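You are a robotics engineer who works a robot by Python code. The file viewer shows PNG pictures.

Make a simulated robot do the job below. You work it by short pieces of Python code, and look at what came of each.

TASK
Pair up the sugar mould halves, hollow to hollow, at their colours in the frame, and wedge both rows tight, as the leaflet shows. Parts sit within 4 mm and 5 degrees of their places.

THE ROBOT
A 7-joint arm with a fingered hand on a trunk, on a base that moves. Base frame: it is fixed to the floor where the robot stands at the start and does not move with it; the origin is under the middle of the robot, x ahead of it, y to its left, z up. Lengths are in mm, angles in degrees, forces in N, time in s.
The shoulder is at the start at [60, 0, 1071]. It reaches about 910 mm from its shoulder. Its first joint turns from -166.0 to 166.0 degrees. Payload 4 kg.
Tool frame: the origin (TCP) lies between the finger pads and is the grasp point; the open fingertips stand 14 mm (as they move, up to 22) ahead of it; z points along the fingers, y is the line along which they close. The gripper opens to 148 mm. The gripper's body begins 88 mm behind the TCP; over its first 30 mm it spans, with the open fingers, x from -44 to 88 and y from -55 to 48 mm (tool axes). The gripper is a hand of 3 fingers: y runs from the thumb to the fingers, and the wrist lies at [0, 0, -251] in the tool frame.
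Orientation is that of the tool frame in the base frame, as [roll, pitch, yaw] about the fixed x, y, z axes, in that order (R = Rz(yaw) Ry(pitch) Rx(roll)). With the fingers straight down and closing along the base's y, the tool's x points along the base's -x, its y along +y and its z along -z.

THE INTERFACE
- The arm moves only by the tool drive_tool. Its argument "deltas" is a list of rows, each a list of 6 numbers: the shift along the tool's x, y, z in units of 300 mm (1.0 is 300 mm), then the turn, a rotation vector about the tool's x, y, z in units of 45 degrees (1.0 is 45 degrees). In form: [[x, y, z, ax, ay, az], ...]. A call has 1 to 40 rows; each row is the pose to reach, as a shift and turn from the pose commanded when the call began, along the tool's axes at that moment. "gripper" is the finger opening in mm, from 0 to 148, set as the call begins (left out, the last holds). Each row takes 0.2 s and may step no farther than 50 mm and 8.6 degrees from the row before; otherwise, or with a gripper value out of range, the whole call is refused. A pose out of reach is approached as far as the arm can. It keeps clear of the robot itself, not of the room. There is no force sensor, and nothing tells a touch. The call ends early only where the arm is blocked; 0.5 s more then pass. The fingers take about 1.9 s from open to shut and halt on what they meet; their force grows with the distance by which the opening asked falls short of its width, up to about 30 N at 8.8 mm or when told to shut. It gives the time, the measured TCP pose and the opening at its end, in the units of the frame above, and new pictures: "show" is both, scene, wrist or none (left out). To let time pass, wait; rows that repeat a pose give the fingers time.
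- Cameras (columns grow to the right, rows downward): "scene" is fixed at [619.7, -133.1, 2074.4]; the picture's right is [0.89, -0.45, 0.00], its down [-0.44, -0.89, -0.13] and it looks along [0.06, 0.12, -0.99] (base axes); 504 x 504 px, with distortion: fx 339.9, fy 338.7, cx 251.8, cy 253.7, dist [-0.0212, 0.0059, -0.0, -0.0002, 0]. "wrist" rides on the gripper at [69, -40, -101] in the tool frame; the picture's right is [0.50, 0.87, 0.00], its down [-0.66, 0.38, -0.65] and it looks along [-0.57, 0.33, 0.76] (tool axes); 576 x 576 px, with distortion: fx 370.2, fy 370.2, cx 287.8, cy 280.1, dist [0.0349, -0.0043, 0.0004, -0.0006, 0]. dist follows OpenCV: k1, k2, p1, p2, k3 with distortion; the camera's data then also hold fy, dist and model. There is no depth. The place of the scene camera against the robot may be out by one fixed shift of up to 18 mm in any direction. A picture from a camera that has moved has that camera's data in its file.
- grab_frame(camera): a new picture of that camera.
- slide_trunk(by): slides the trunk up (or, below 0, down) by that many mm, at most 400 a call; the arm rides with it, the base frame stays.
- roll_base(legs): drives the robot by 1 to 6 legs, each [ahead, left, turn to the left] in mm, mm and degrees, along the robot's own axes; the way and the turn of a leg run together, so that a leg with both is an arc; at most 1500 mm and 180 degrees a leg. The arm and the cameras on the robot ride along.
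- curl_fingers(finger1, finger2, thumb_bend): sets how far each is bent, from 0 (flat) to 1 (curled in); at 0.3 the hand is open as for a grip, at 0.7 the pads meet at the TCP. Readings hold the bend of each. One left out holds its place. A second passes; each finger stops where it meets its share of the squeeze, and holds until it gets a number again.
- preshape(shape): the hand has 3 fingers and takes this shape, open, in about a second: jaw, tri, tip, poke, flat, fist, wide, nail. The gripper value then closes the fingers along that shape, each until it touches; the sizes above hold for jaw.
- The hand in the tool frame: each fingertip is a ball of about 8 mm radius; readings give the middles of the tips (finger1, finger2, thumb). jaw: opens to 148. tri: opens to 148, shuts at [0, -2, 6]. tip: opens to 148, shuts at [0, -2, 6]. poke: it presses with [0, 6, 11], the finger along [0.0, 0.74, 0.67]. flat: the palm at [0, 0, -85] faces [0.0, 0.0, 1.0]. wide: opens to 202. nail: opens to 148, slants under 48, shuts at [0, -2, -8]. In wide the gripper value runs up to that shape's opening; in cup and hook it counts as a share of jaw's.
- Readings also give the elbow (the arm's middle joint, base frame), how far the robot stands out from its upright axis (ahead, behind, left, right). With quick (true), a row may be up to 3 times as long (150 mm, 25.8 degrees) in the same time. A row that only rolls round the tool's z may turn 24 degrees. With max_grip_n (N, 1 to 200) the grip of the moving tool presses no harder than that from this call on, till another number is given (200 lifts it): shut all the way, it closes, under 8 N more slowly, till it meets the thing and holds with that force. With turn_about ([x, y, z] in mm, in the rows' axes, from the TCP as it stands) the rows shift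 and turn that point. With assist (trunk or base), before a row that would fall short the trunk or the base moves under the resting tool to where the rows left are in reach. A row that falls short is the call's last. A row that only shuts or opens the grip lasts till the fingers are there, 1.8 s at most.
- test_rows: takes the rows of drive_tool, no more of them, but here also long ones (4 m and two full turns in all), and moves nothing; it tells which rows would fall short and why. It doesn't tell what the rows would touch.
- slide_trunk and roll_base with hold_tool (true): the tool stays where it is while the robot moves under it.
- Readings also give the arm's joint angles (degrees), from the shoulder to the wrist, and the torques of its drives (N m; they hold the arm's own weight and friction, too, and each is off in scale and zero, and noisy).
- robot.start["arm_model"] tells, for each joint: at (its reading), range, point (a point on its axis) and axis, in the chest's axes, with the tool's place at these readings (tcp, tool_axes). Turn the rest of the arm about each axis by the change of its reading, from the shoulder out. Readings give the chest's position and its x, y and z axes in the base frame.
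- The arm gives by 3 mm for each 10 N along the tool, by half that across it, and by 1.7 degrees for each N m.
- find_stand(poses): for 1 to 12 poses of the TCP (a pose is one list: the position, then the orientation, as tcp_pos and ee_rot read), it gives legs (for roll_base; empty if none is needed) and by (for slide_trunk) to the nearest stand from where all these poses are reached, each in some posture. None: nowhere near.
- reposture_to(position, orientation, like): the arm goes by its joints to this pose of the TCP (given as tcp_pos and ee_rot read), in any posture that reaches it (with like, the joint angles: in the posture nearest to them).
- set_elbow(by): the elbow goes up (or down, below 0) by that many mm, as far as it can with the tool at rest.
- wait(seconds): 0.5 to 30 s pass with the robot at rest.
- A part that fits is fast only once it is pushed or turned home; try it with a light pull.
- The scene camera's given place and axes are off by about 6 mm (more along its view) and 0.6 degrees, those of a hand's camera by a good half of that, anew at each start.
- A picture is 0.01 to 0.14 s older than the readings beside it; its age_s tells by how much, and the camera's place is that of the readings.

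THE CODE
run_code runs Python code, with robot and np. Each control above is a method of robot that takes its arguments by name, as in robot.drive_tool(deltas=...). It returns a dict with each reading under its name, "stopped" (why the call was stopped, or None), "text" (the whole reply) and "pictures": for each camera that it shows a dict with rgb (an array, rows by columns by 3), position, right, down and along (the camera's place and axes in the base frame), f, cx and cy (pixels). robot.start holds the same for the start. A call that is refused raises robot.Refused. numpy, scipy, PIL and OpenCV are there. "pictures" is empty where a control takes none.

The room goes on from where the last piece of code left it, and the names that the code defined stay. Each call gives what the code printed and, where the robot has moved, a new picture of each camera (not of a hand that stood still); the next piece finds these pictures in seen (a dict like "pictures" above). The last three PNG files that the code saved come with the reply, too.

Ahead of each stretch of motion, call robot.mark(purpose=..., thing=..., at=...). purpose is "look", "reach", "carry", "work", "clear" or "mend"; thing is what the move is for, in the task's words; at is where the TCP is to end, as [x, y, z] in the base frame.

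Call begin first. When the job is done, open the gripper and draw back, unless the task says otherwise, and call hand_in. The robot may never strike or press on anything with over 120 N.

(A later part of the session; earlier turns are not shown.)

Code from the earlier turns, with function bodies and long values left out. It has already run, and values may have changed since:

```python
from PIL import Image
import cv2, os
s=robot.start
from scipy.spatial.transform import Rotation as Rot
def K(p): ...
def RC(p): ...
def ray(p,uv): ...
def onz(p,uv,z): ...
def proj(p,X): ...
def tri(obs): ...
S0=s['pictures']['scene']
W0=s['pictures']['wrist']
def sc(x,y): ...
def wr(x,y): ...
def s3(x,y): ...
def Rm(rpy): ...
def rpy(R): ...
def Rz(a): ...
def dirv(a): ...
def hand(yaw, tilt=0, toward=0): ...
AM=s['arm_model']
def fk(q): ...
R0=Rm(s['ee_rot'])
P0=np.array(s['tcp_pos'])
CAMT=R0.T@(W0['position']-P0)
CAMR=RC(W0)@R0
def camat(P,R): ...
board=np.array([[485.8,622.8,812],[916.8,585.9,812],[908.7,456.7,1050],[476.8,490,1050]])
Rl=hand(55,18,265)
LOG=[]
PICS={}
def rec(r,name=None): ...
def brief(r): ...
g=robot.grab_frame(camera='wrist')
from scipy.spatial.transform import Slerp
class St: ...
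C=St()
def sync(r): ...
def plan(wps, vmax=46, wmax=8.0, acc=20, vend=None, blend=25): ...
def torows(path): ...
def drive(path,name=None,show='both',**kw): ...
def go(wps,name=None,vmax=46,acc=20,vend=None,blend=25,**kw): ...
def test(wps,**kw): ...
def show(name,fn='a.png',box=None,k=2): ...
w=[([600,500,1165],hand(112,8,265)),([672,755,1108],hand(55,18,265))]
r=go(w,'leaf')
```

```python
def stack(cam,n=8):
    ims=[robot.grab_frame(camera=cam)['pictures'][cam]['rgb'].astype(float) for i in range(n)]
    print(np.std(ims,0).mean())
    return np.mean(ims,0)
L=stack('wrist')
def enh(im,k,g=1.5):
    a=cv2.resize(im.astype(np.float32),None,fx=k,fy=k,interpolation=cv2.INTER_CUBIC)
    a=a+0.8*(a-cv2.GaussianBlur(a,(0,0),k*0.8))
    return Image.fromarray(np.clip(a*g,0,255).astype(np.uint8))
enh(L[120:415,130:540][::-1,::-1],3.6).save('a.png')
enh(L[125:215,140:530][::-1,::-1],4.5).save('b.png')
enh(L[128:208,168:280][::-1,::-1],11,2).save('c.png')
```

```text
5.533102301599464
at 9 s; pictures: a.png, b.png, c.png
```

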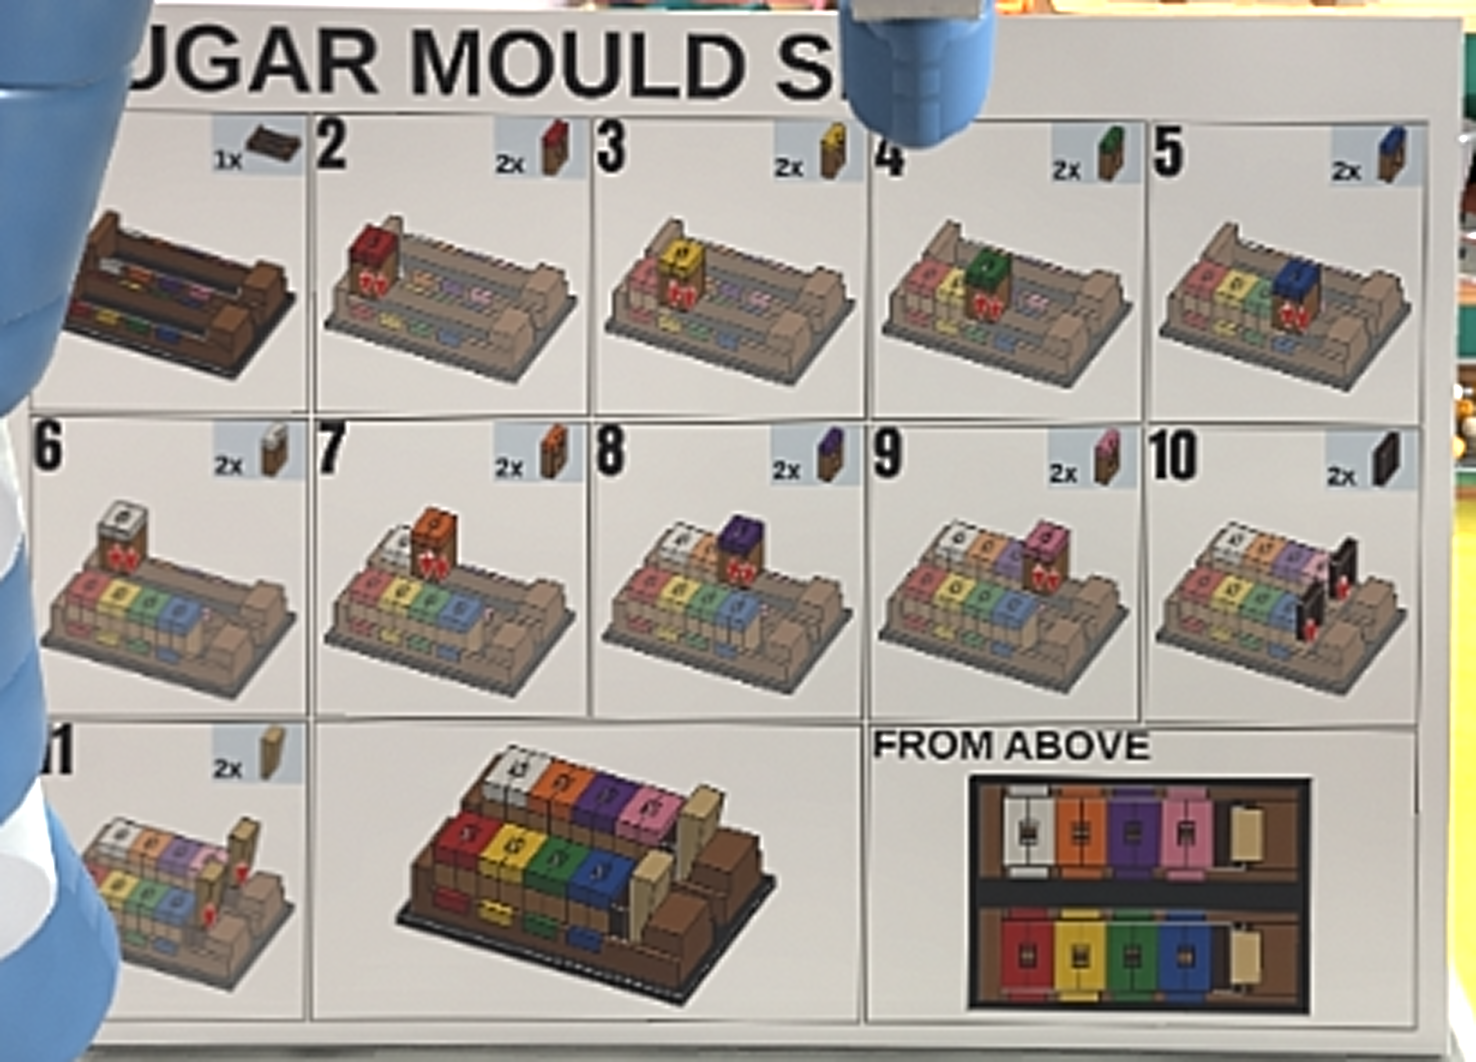

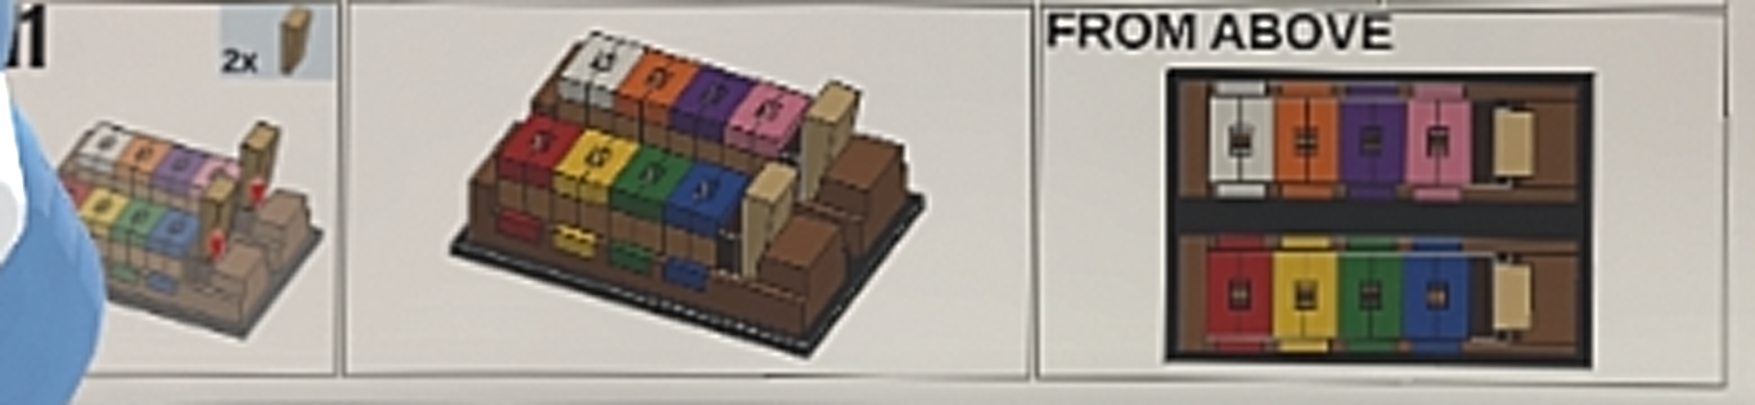

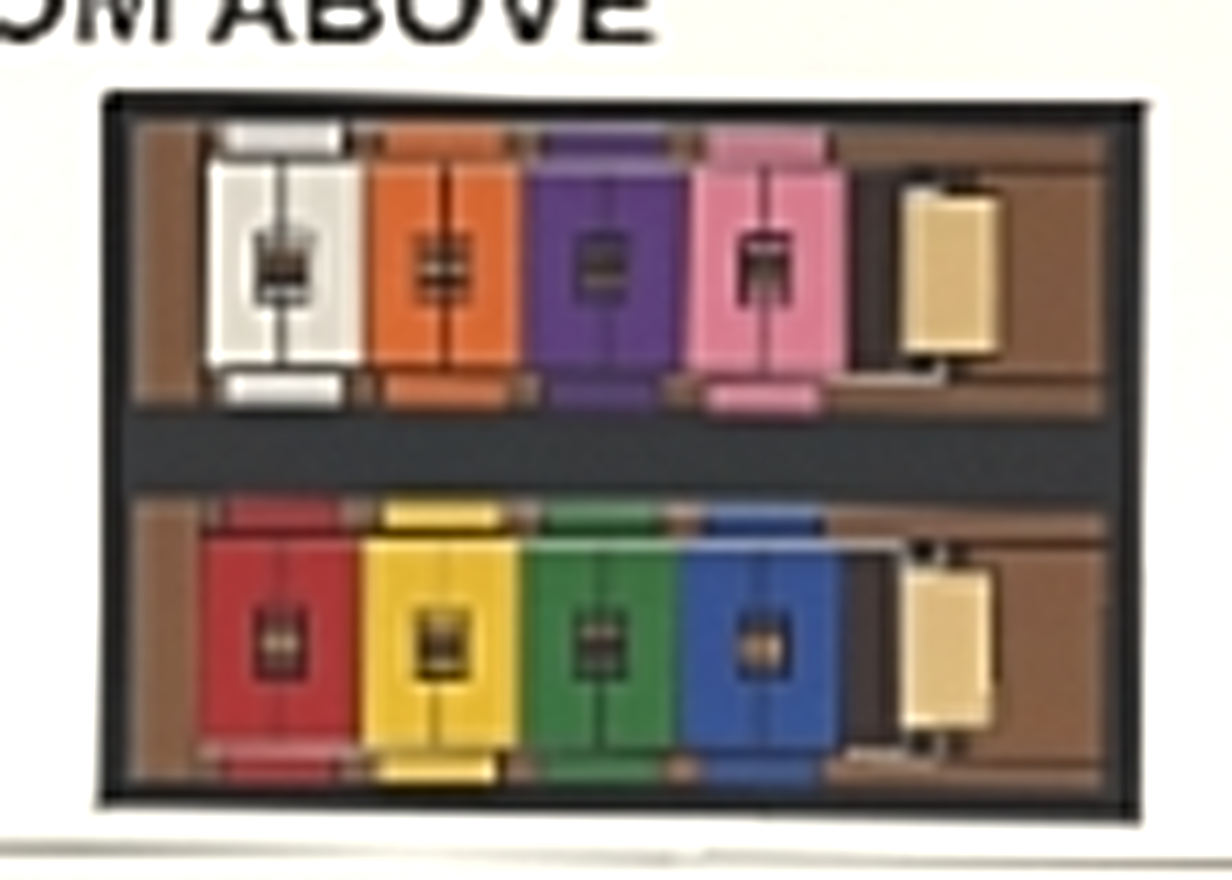

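```python
p=PICS['leaf_w'];print(p['position'],C.P+C.R@np.array([69,-40,-101]),np.array(p['tcp'])+Rm(p['rot'])@np.array([69,-40,-101]))
p2=PICS['b1_w'];print(p2['position'],np.array(LOG[1]['tcp_pos'])+Rm(LOG[1]['ee_rot'])@np.array([69,-40,-101]))
def onplane(p,uv,n,X0):
    d=ray(p,uv)[0];o=p['position'];return o+d*((np.array(X0)-o)@n)/(d@n)
for uv in [(75,392),(130,435),(170,480),(198,530),(200,570),(185,610),(150,650),(90,675)]:
    print(uv,[onplane(p,wr(*uv),dirv(85),[173,y,0]) for y in (482,540)])
print('table corner',tri([(S0,s3(396,411)),(PICS['b1_w'],(527,236)),(p,wr(225,172))]))
print('shelf',tri([(S0,s3(1242,962)),(p,wr(866,1006))]),tri([(S0,s3(930,1090)),(p,wr(622,1006))]))
print('board top',tri([(S0,s3(375,431)),(p,wr(268,820))]))
show('leaf_s','a.png',(0,100,220,300),6)
show('b1_w','b.png',(0,130,360,430),4)
```

```text
[ 681.7  857.7 1179.8] [ 681.2  861.7 1179.4] [ 681.5  858.3 1179.7]
[ 356.8  223.2 1262.9] [ 355.2  222.1 1262.6]
(75, 392) [array([270.9, 473.4, 781.1]), array([327.6, 526.5, 836.2])]
(130, 435) [array([323.4, 468.8, 822.5]), array([372.9, 522.5, 871.8])]
(170, 480) [array([362.9, 465.4, 862.8]), array([406.9, 519.5, 906.6])]
(198, 530) [array([392.8, 462.8, 904.5]), array([432.7, 517.3, 942.5])]
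(200, 570) [array([402.2, 461.9, 935.5]), array([440.8, 516.6, 969.2])]
(185, 610) [array([400.6, 462.1, 964.6]), array([439.4, 516.7, 994.3])]
(150, 650) [array([387.3, 463.3, 991.9]), array([ 427.9,  517.7, 1017.8])]
(90, 675) [array([ 357.3,  465.9, 1007.9]), array([ 402. ,  520. , 1031.6])]
table corner (array([483.6, 649.5, 818.9]), [array([ 0.2, -1.6]), array([-2.6, -3.3]), array([-2.2,  1.8])])
shelf (array([ 975.4, -373.8, 1170.1]), [array([ 0., -0.]), array([ 0., -0.])]) (array([ 660.4, -345.2, 1174.3]), [array([-6.8,  3.1]), array([7. , 0.6])])
board top (array([ 483.3,  463.2, 1093.6]), [array([0.2, 0. ]), array([-0.4,  0.1])])
at 9 s; pictures: a.png, b.png
```

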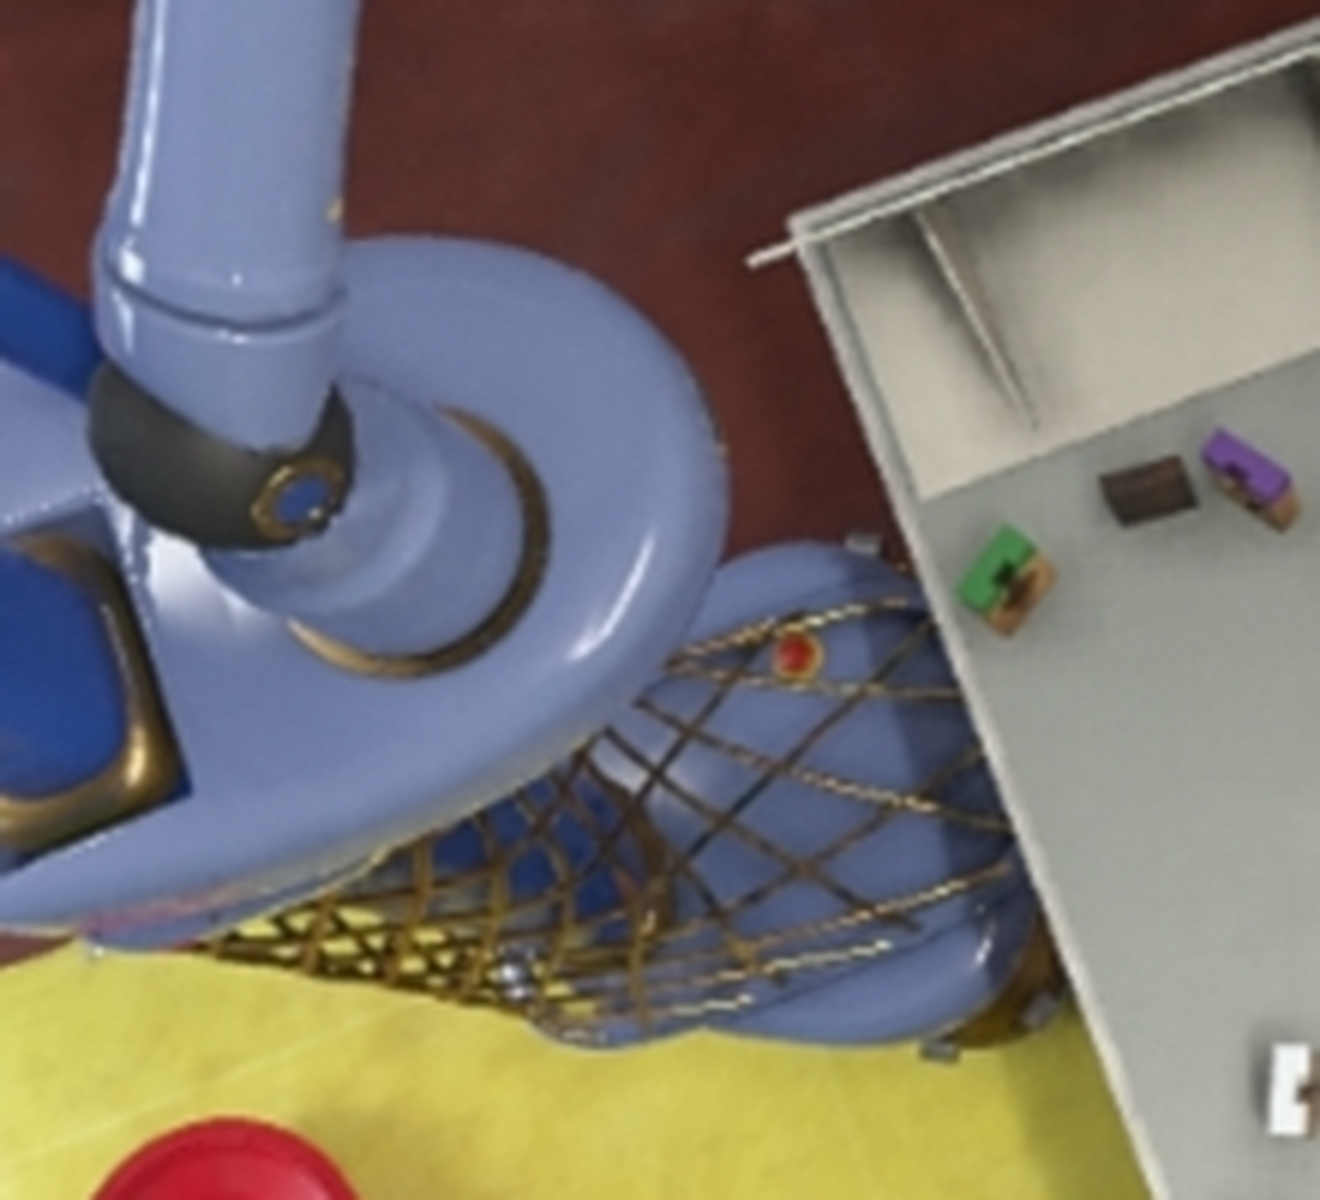

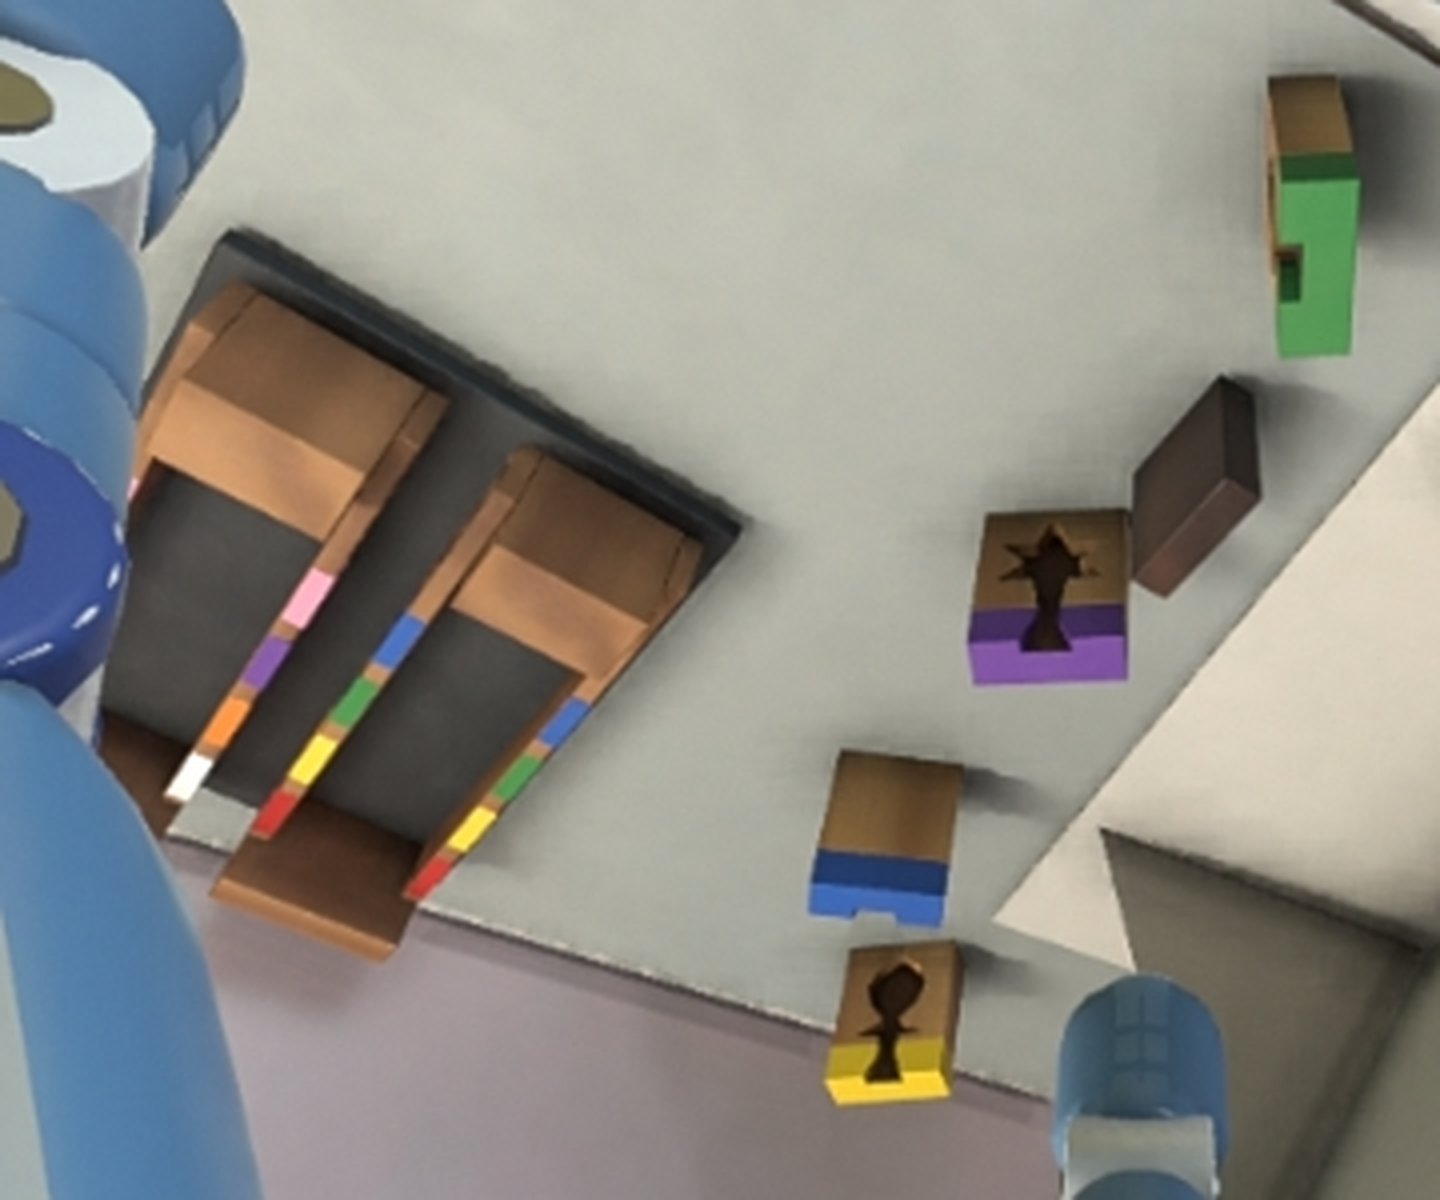

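```python
C.P=C.P+np.array([0.3,-2,0.3])
robot.mark(purpose='reach',thing='red mould half',at=[860,-205,890])
w=[([665,690,1165],hand(75,10,265)),([690,450,1175],hand(140)),([740,290,1130],hand(203))]
test(w)
r=go(w,'v1')
show('v1_w')
```

```text
every row is in reach
fingertips at the last pose, as now bent (base frame): [[658.0, 302.0, 1122.0], [789.0, 357.0, 1122.0], [772.0, 216.0, 1122.0]]
t 13.7 tcp [739.9, 290.7, 1128.9] err [-0.1  0.7 -1.1] [0.41, 0.06, -0.1] open 147.9 q [43.1, 42.4, 52.4, 67.2, -32.1, 84.8, -114.0] chest [172.9, 482.6, 1144.7]
at 14 s; pictures: scene, wrist, a.png
```

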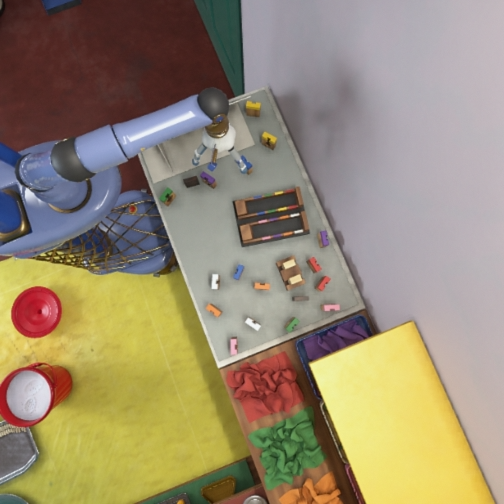

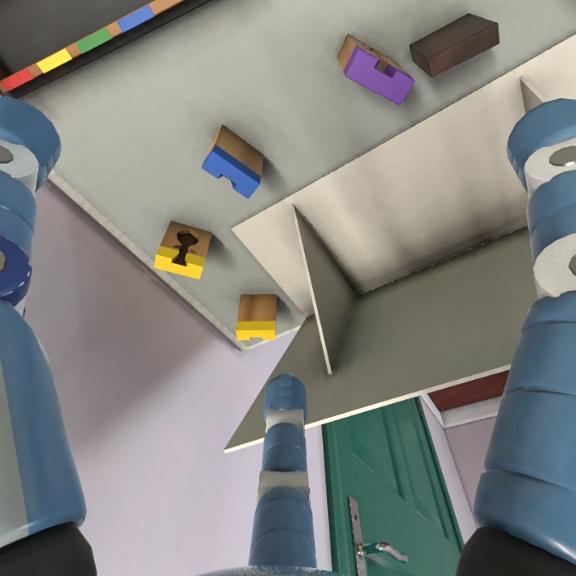

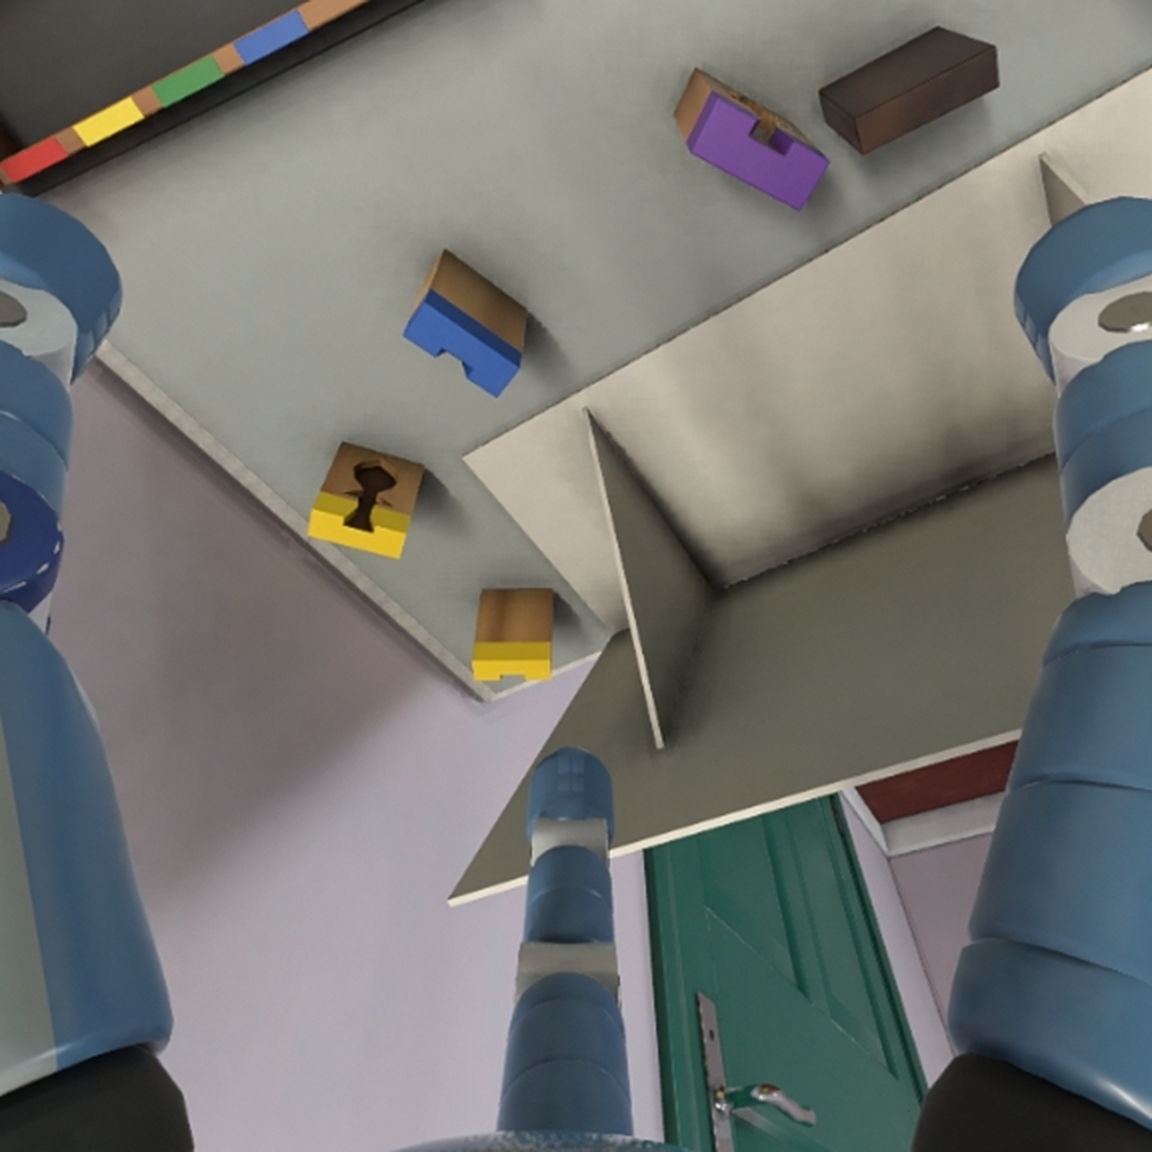

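```python
show('s_w','a.png',(120,120,520,400),3.5)
show('b1_w','b.png',(120,0,540,260),3.5)
v=PICS['v1_w'];b=PICS['b1_w']
def bb(x,y): return np.array([(x+.5)/4-.5,130+(y+.5)/4-.5])
print('plate corner',tri([(v,wr(463,459)),(b,bb(993,918)),(S0,sc(579,298))]))
print('board top far',tri([(v,wr(449,903)),(S0,s3(752,289))]))
print('purple top',tri([(v,wr(802,209)),(b,bb(1128,679))]),tri([(v,wr(688,150)),(b,bb(974,685))]),tri([(v,wr(713,92)),(b,bb(968,642))]))
print('purple bot',tri([(v,wr(696,69)),(b,bb(986,515))]))
print('blue bot',tri([(v,wr(445,250)),(b,bb(841,750))]),tri([(v,wr(526,313)),(b,bb(963,766))]))
print('blue top',tri([(v,wr(404,333)),(b,bb(809,913))]),tri([(v,wr(497,396)),(b,bb(941,925))]))
print('spacer top',tri([(v,wr(862,153)),(b,bb(1166,597))]),tri([(v,wr(999,86)),(b,bb(1261,496))]))
```

```text
plate corner (array([895. , 390.6, 840.7]), [array([ 2.7, -2.3]), array([-0.4,  1. ]), array([ 0.7, -0.3])])
board top far (array([ 894.5,  423. , 1104.5]), [array([3. , 1.4]), array([0.7, 0.5])])
purple top (array([673. , 360.3, 902.7]), [array([0.1, 0.2]), array([-0.1, -0.1])]) (array([699. , 314.4, 900.8]), [array([0.4, 0.8]), array([-0.5, -0.2])]) (array([681.6, 304.7, 900.3]), [array([1.1, 2.2]), array([-1.2, -0.6])])
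purple bot (array([681. , 306.2, 832.5]), [array([-0.,  0.]), array([-0.1, -0. ])])
blue bot (array([825.1, 295.3, 830.2]), [array([0. , 0.1]), array([-0.1, -0. ])]) (array([812.8, 345.8, 830.4]), [array([-0.2, -0.3]), array([0.2, 0.1])])
blue top (array([842.4, 299.3, 901.1]), [array([0.3, 0.4]), array([-0.3, -0.1])]) (array([830.1, 349.6, 899.5]), [array([0.1, 0.2]), array([-0.1, -0.1])])
spacer top (array([643.8, 360.6, 890.9]), [array([0.2, 0.4]), array([-0.3, -0.1])]) (array([593.6, 370.2, 891.3]), [array([-0.1, -0.2]), array([0.1, 0.1])])
at 14 s; pictures: a.png, b.png
```

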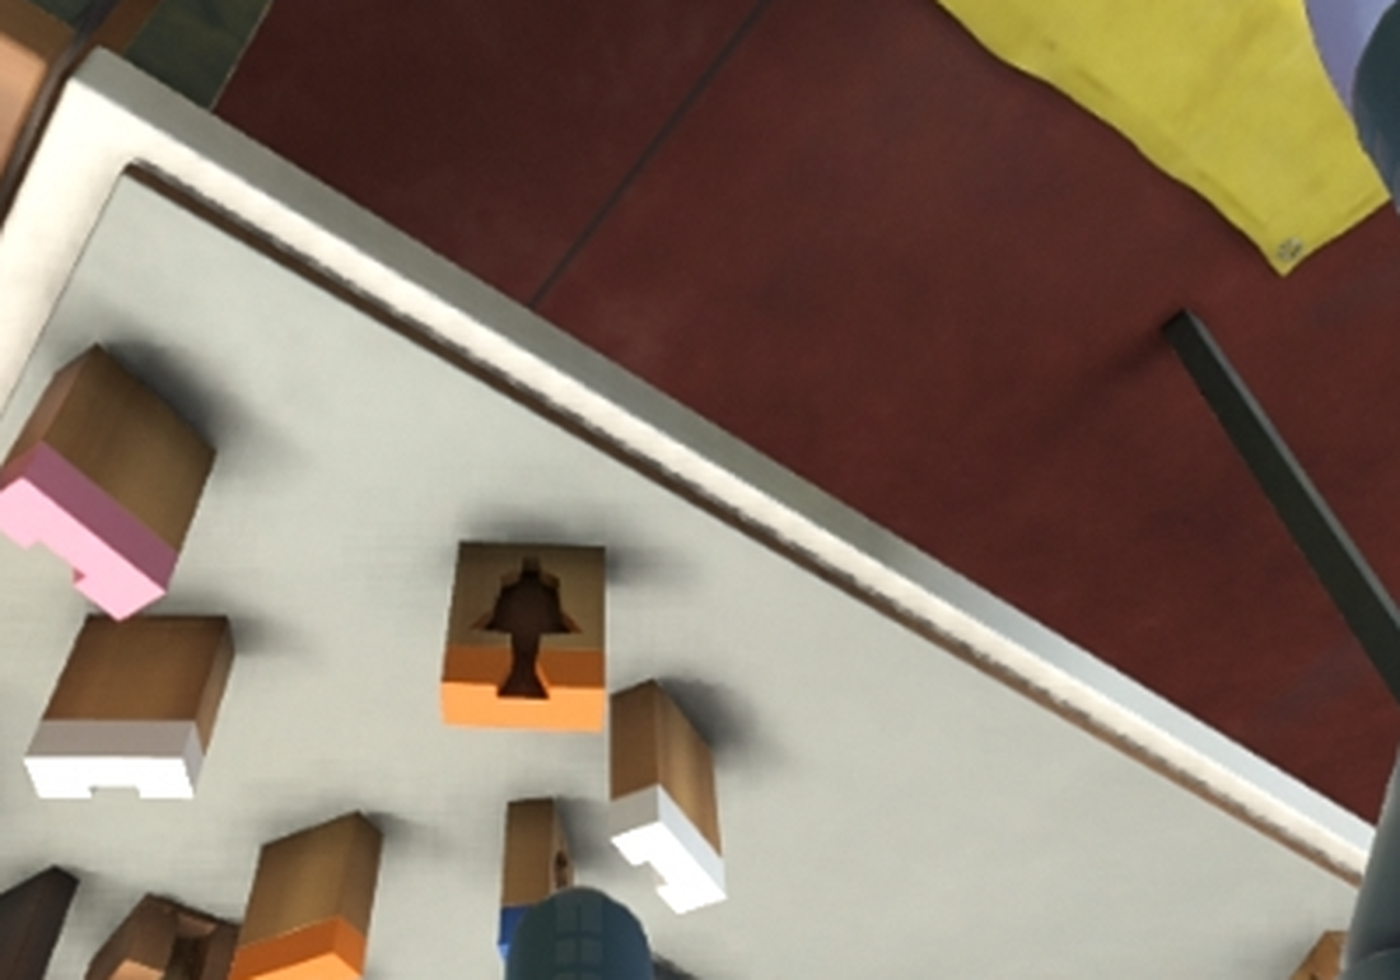

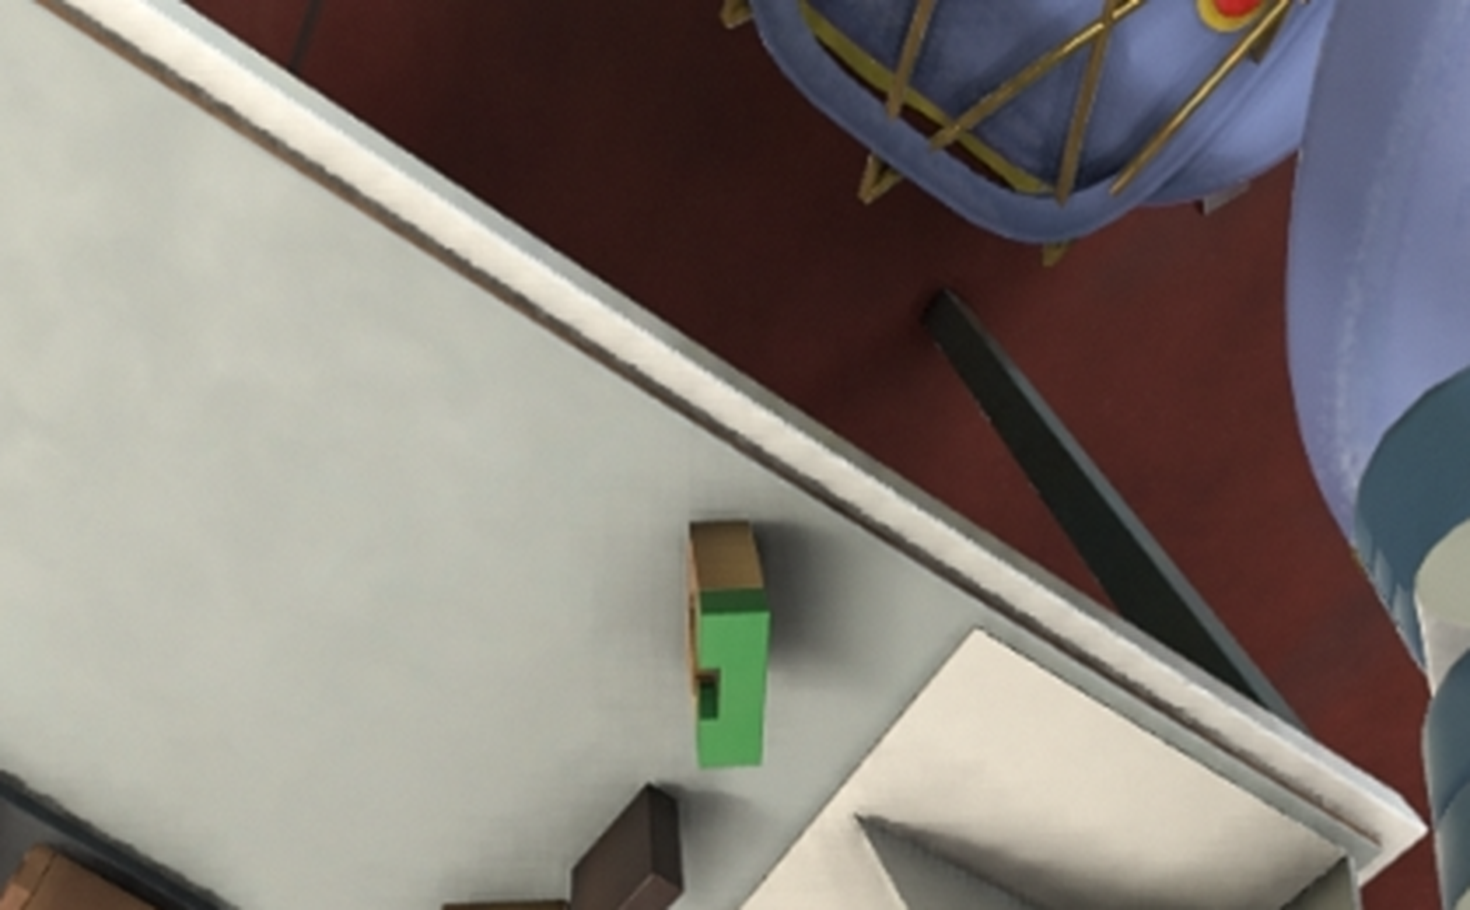

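```python
def cr(x,y,x0,y0,k): return np.array([x0+(x+.5)/k-.5,y0+(y+.5)/k-.5])
E=[onz(W0,cr(75,82,120,120,3.5),820),onz(W0,cr(1370,848,120,120,3.5),820),onz(b,cr(165,0,120,0,3.5),820),onz(b,cr(1425,830,120,0,3.5),820)]
print(np.array(E))
E=np.array(E);pf=np.polyfit(E[:,1],E[:,0],1);print(pf*100,np.degrees(np.arctan(pf[0])))
```

```text
[[ 398.8 -299.2  820. ]
 [ 453.1  308.8  820. ]
 [ 434.1  133.1  820. ]
 [ 486.8  656.8  820. ]]
[    9.2 42472.1] 5.278530796528562
at 14 s; pictures: none, as the robot has not moved
```

```python
r=rec(robot.roll_base(legs=[[93,-421,0]]),'v2');print(r['text'])
def grabw(name):
    g=robot.grab_frame(camera='wrist');p=dict(g['pictures']['wrist']);p['tcp']=LOG[-1]['tcp_pos'];p['rot']=LOG[-1]['ee_rot'];PICS[name+'_w']=p;return p
grabw('v2');sync(r)
show('v2_w')
```

```text
time_s: 16.7
tcp_pos: [787.7, -154.9, 1128.3]
ee_rot: [179.5, 0.0, -157.6]
opening: 147.9
shape: jaw
bend: [0.3, 0.3, 0.3]
fingertips: [[70.9, 41.3, 5.9], [-70.6, 40.8, 6.4], [-0.3, -81.8, 5.0]]
joint angles: [42.9, 42.5, 52.4, 67.0, -32.1, 84.9, -113.9]
joint torques: [-0.06, -16.97, 4.3, -5.52, 0.02, 0.1, -0.02]
elbow: [465.6, -129.6, 1376.2]
trunk travel left (down, up): [-578.0, 12.0]
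robot x, y, heading: [221.7, 41.8, -5.6]
stands out: [638.0, 318.0, 325.0, 318.0]
chest position: [221.8, 38.5, 1144.7]
chest axes: [[0.9954, -0.0961, -0.0001], [0.0961, 0.9954, 0.0003], [0.0001, -0.0003, 1.0]]
at 17 s; pictures: scene, wrist, a.png
```

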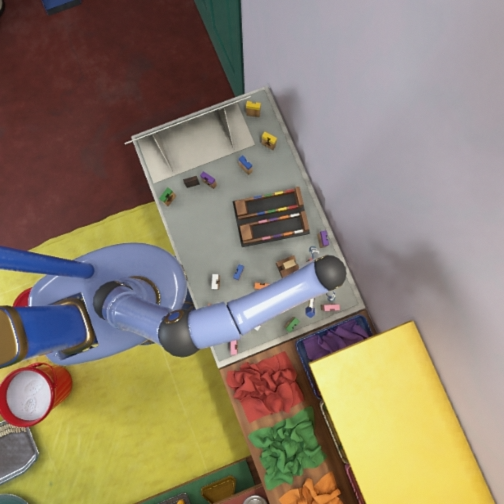

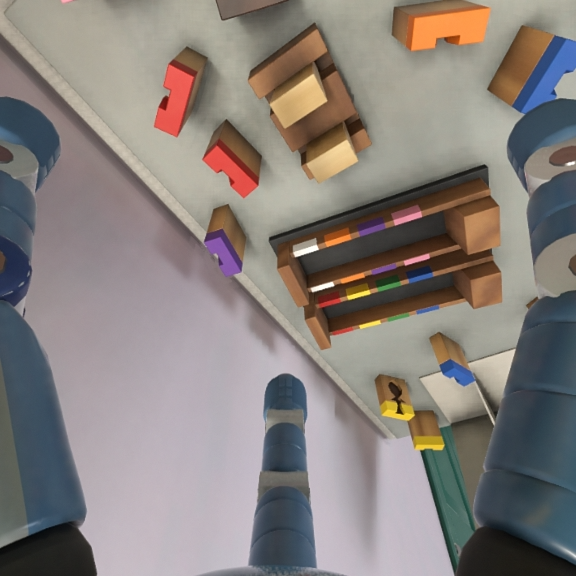

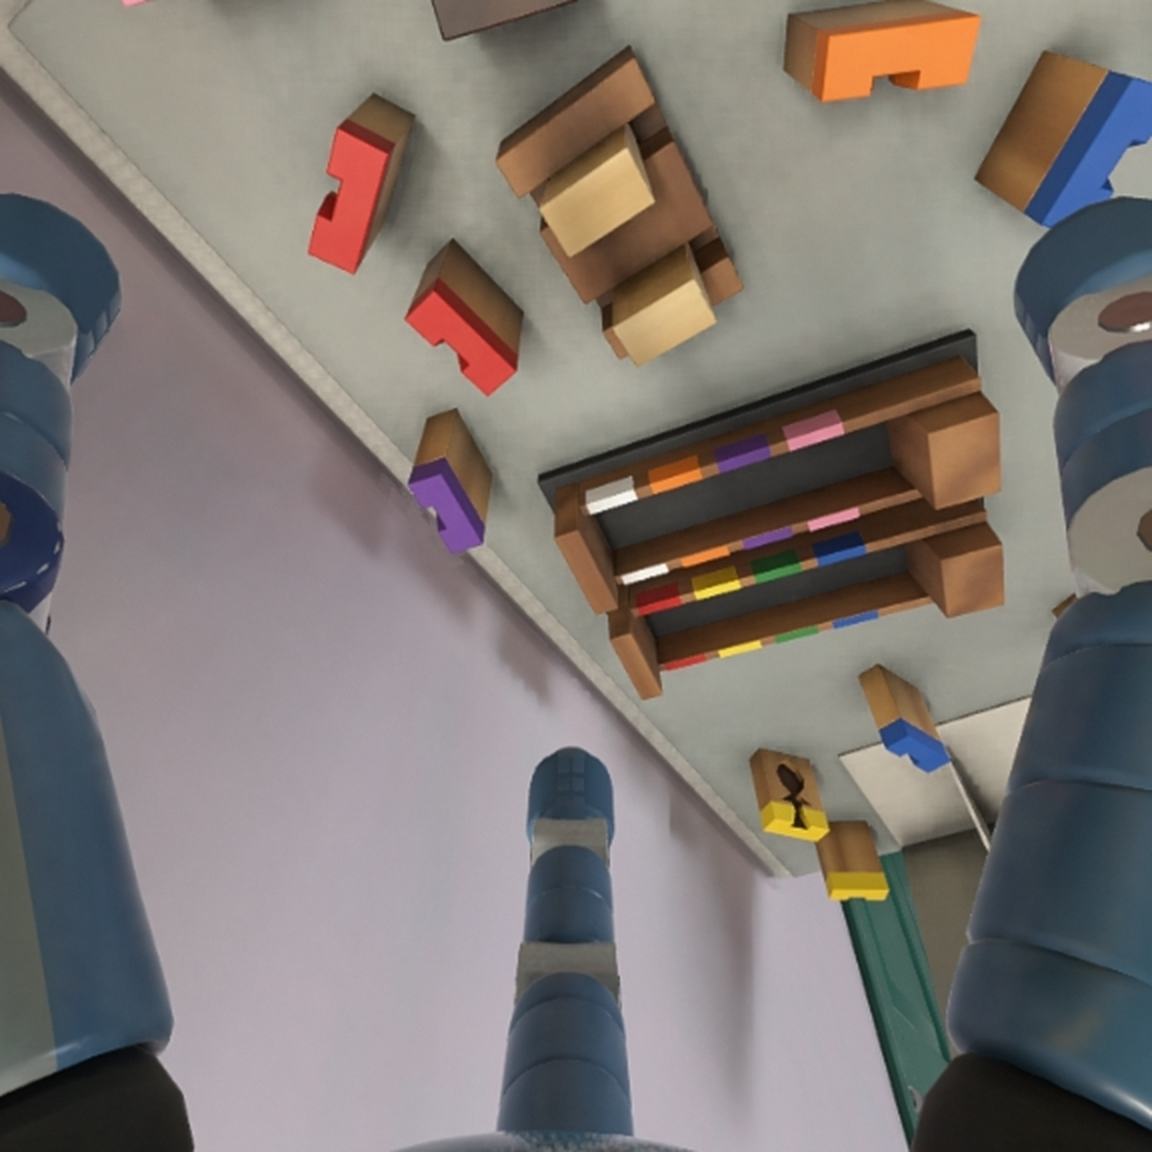

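```python
def wstack(name,n=6):
    p=PICS[name];ims=[p['rgb'].astype(float)]+[robot.grab_frame(camera='wrist' if name.endswith('_w') else 'scene')['pictures']['wrist' if name.endswith('_w') else 'scene']['rgb'].astype(float) for i in range(n)]
    p['rgb']=np.mean(ims,0).round().astype(np.uint8)
wstack('v2_w')
enh(PICS['v2_w']['rgb'][155:360,260:510],6,1.4).save('a.png')
enh(PICS['v2_w']['rgb'][15:195,235:385],7,1.2).save('b.png')
enh(PICS['s_w']['rgb'][360:500,130:250],9,1.2).save('c.png')
```

```text
at 17 s; pictures: a.png, b.png, c.png
```

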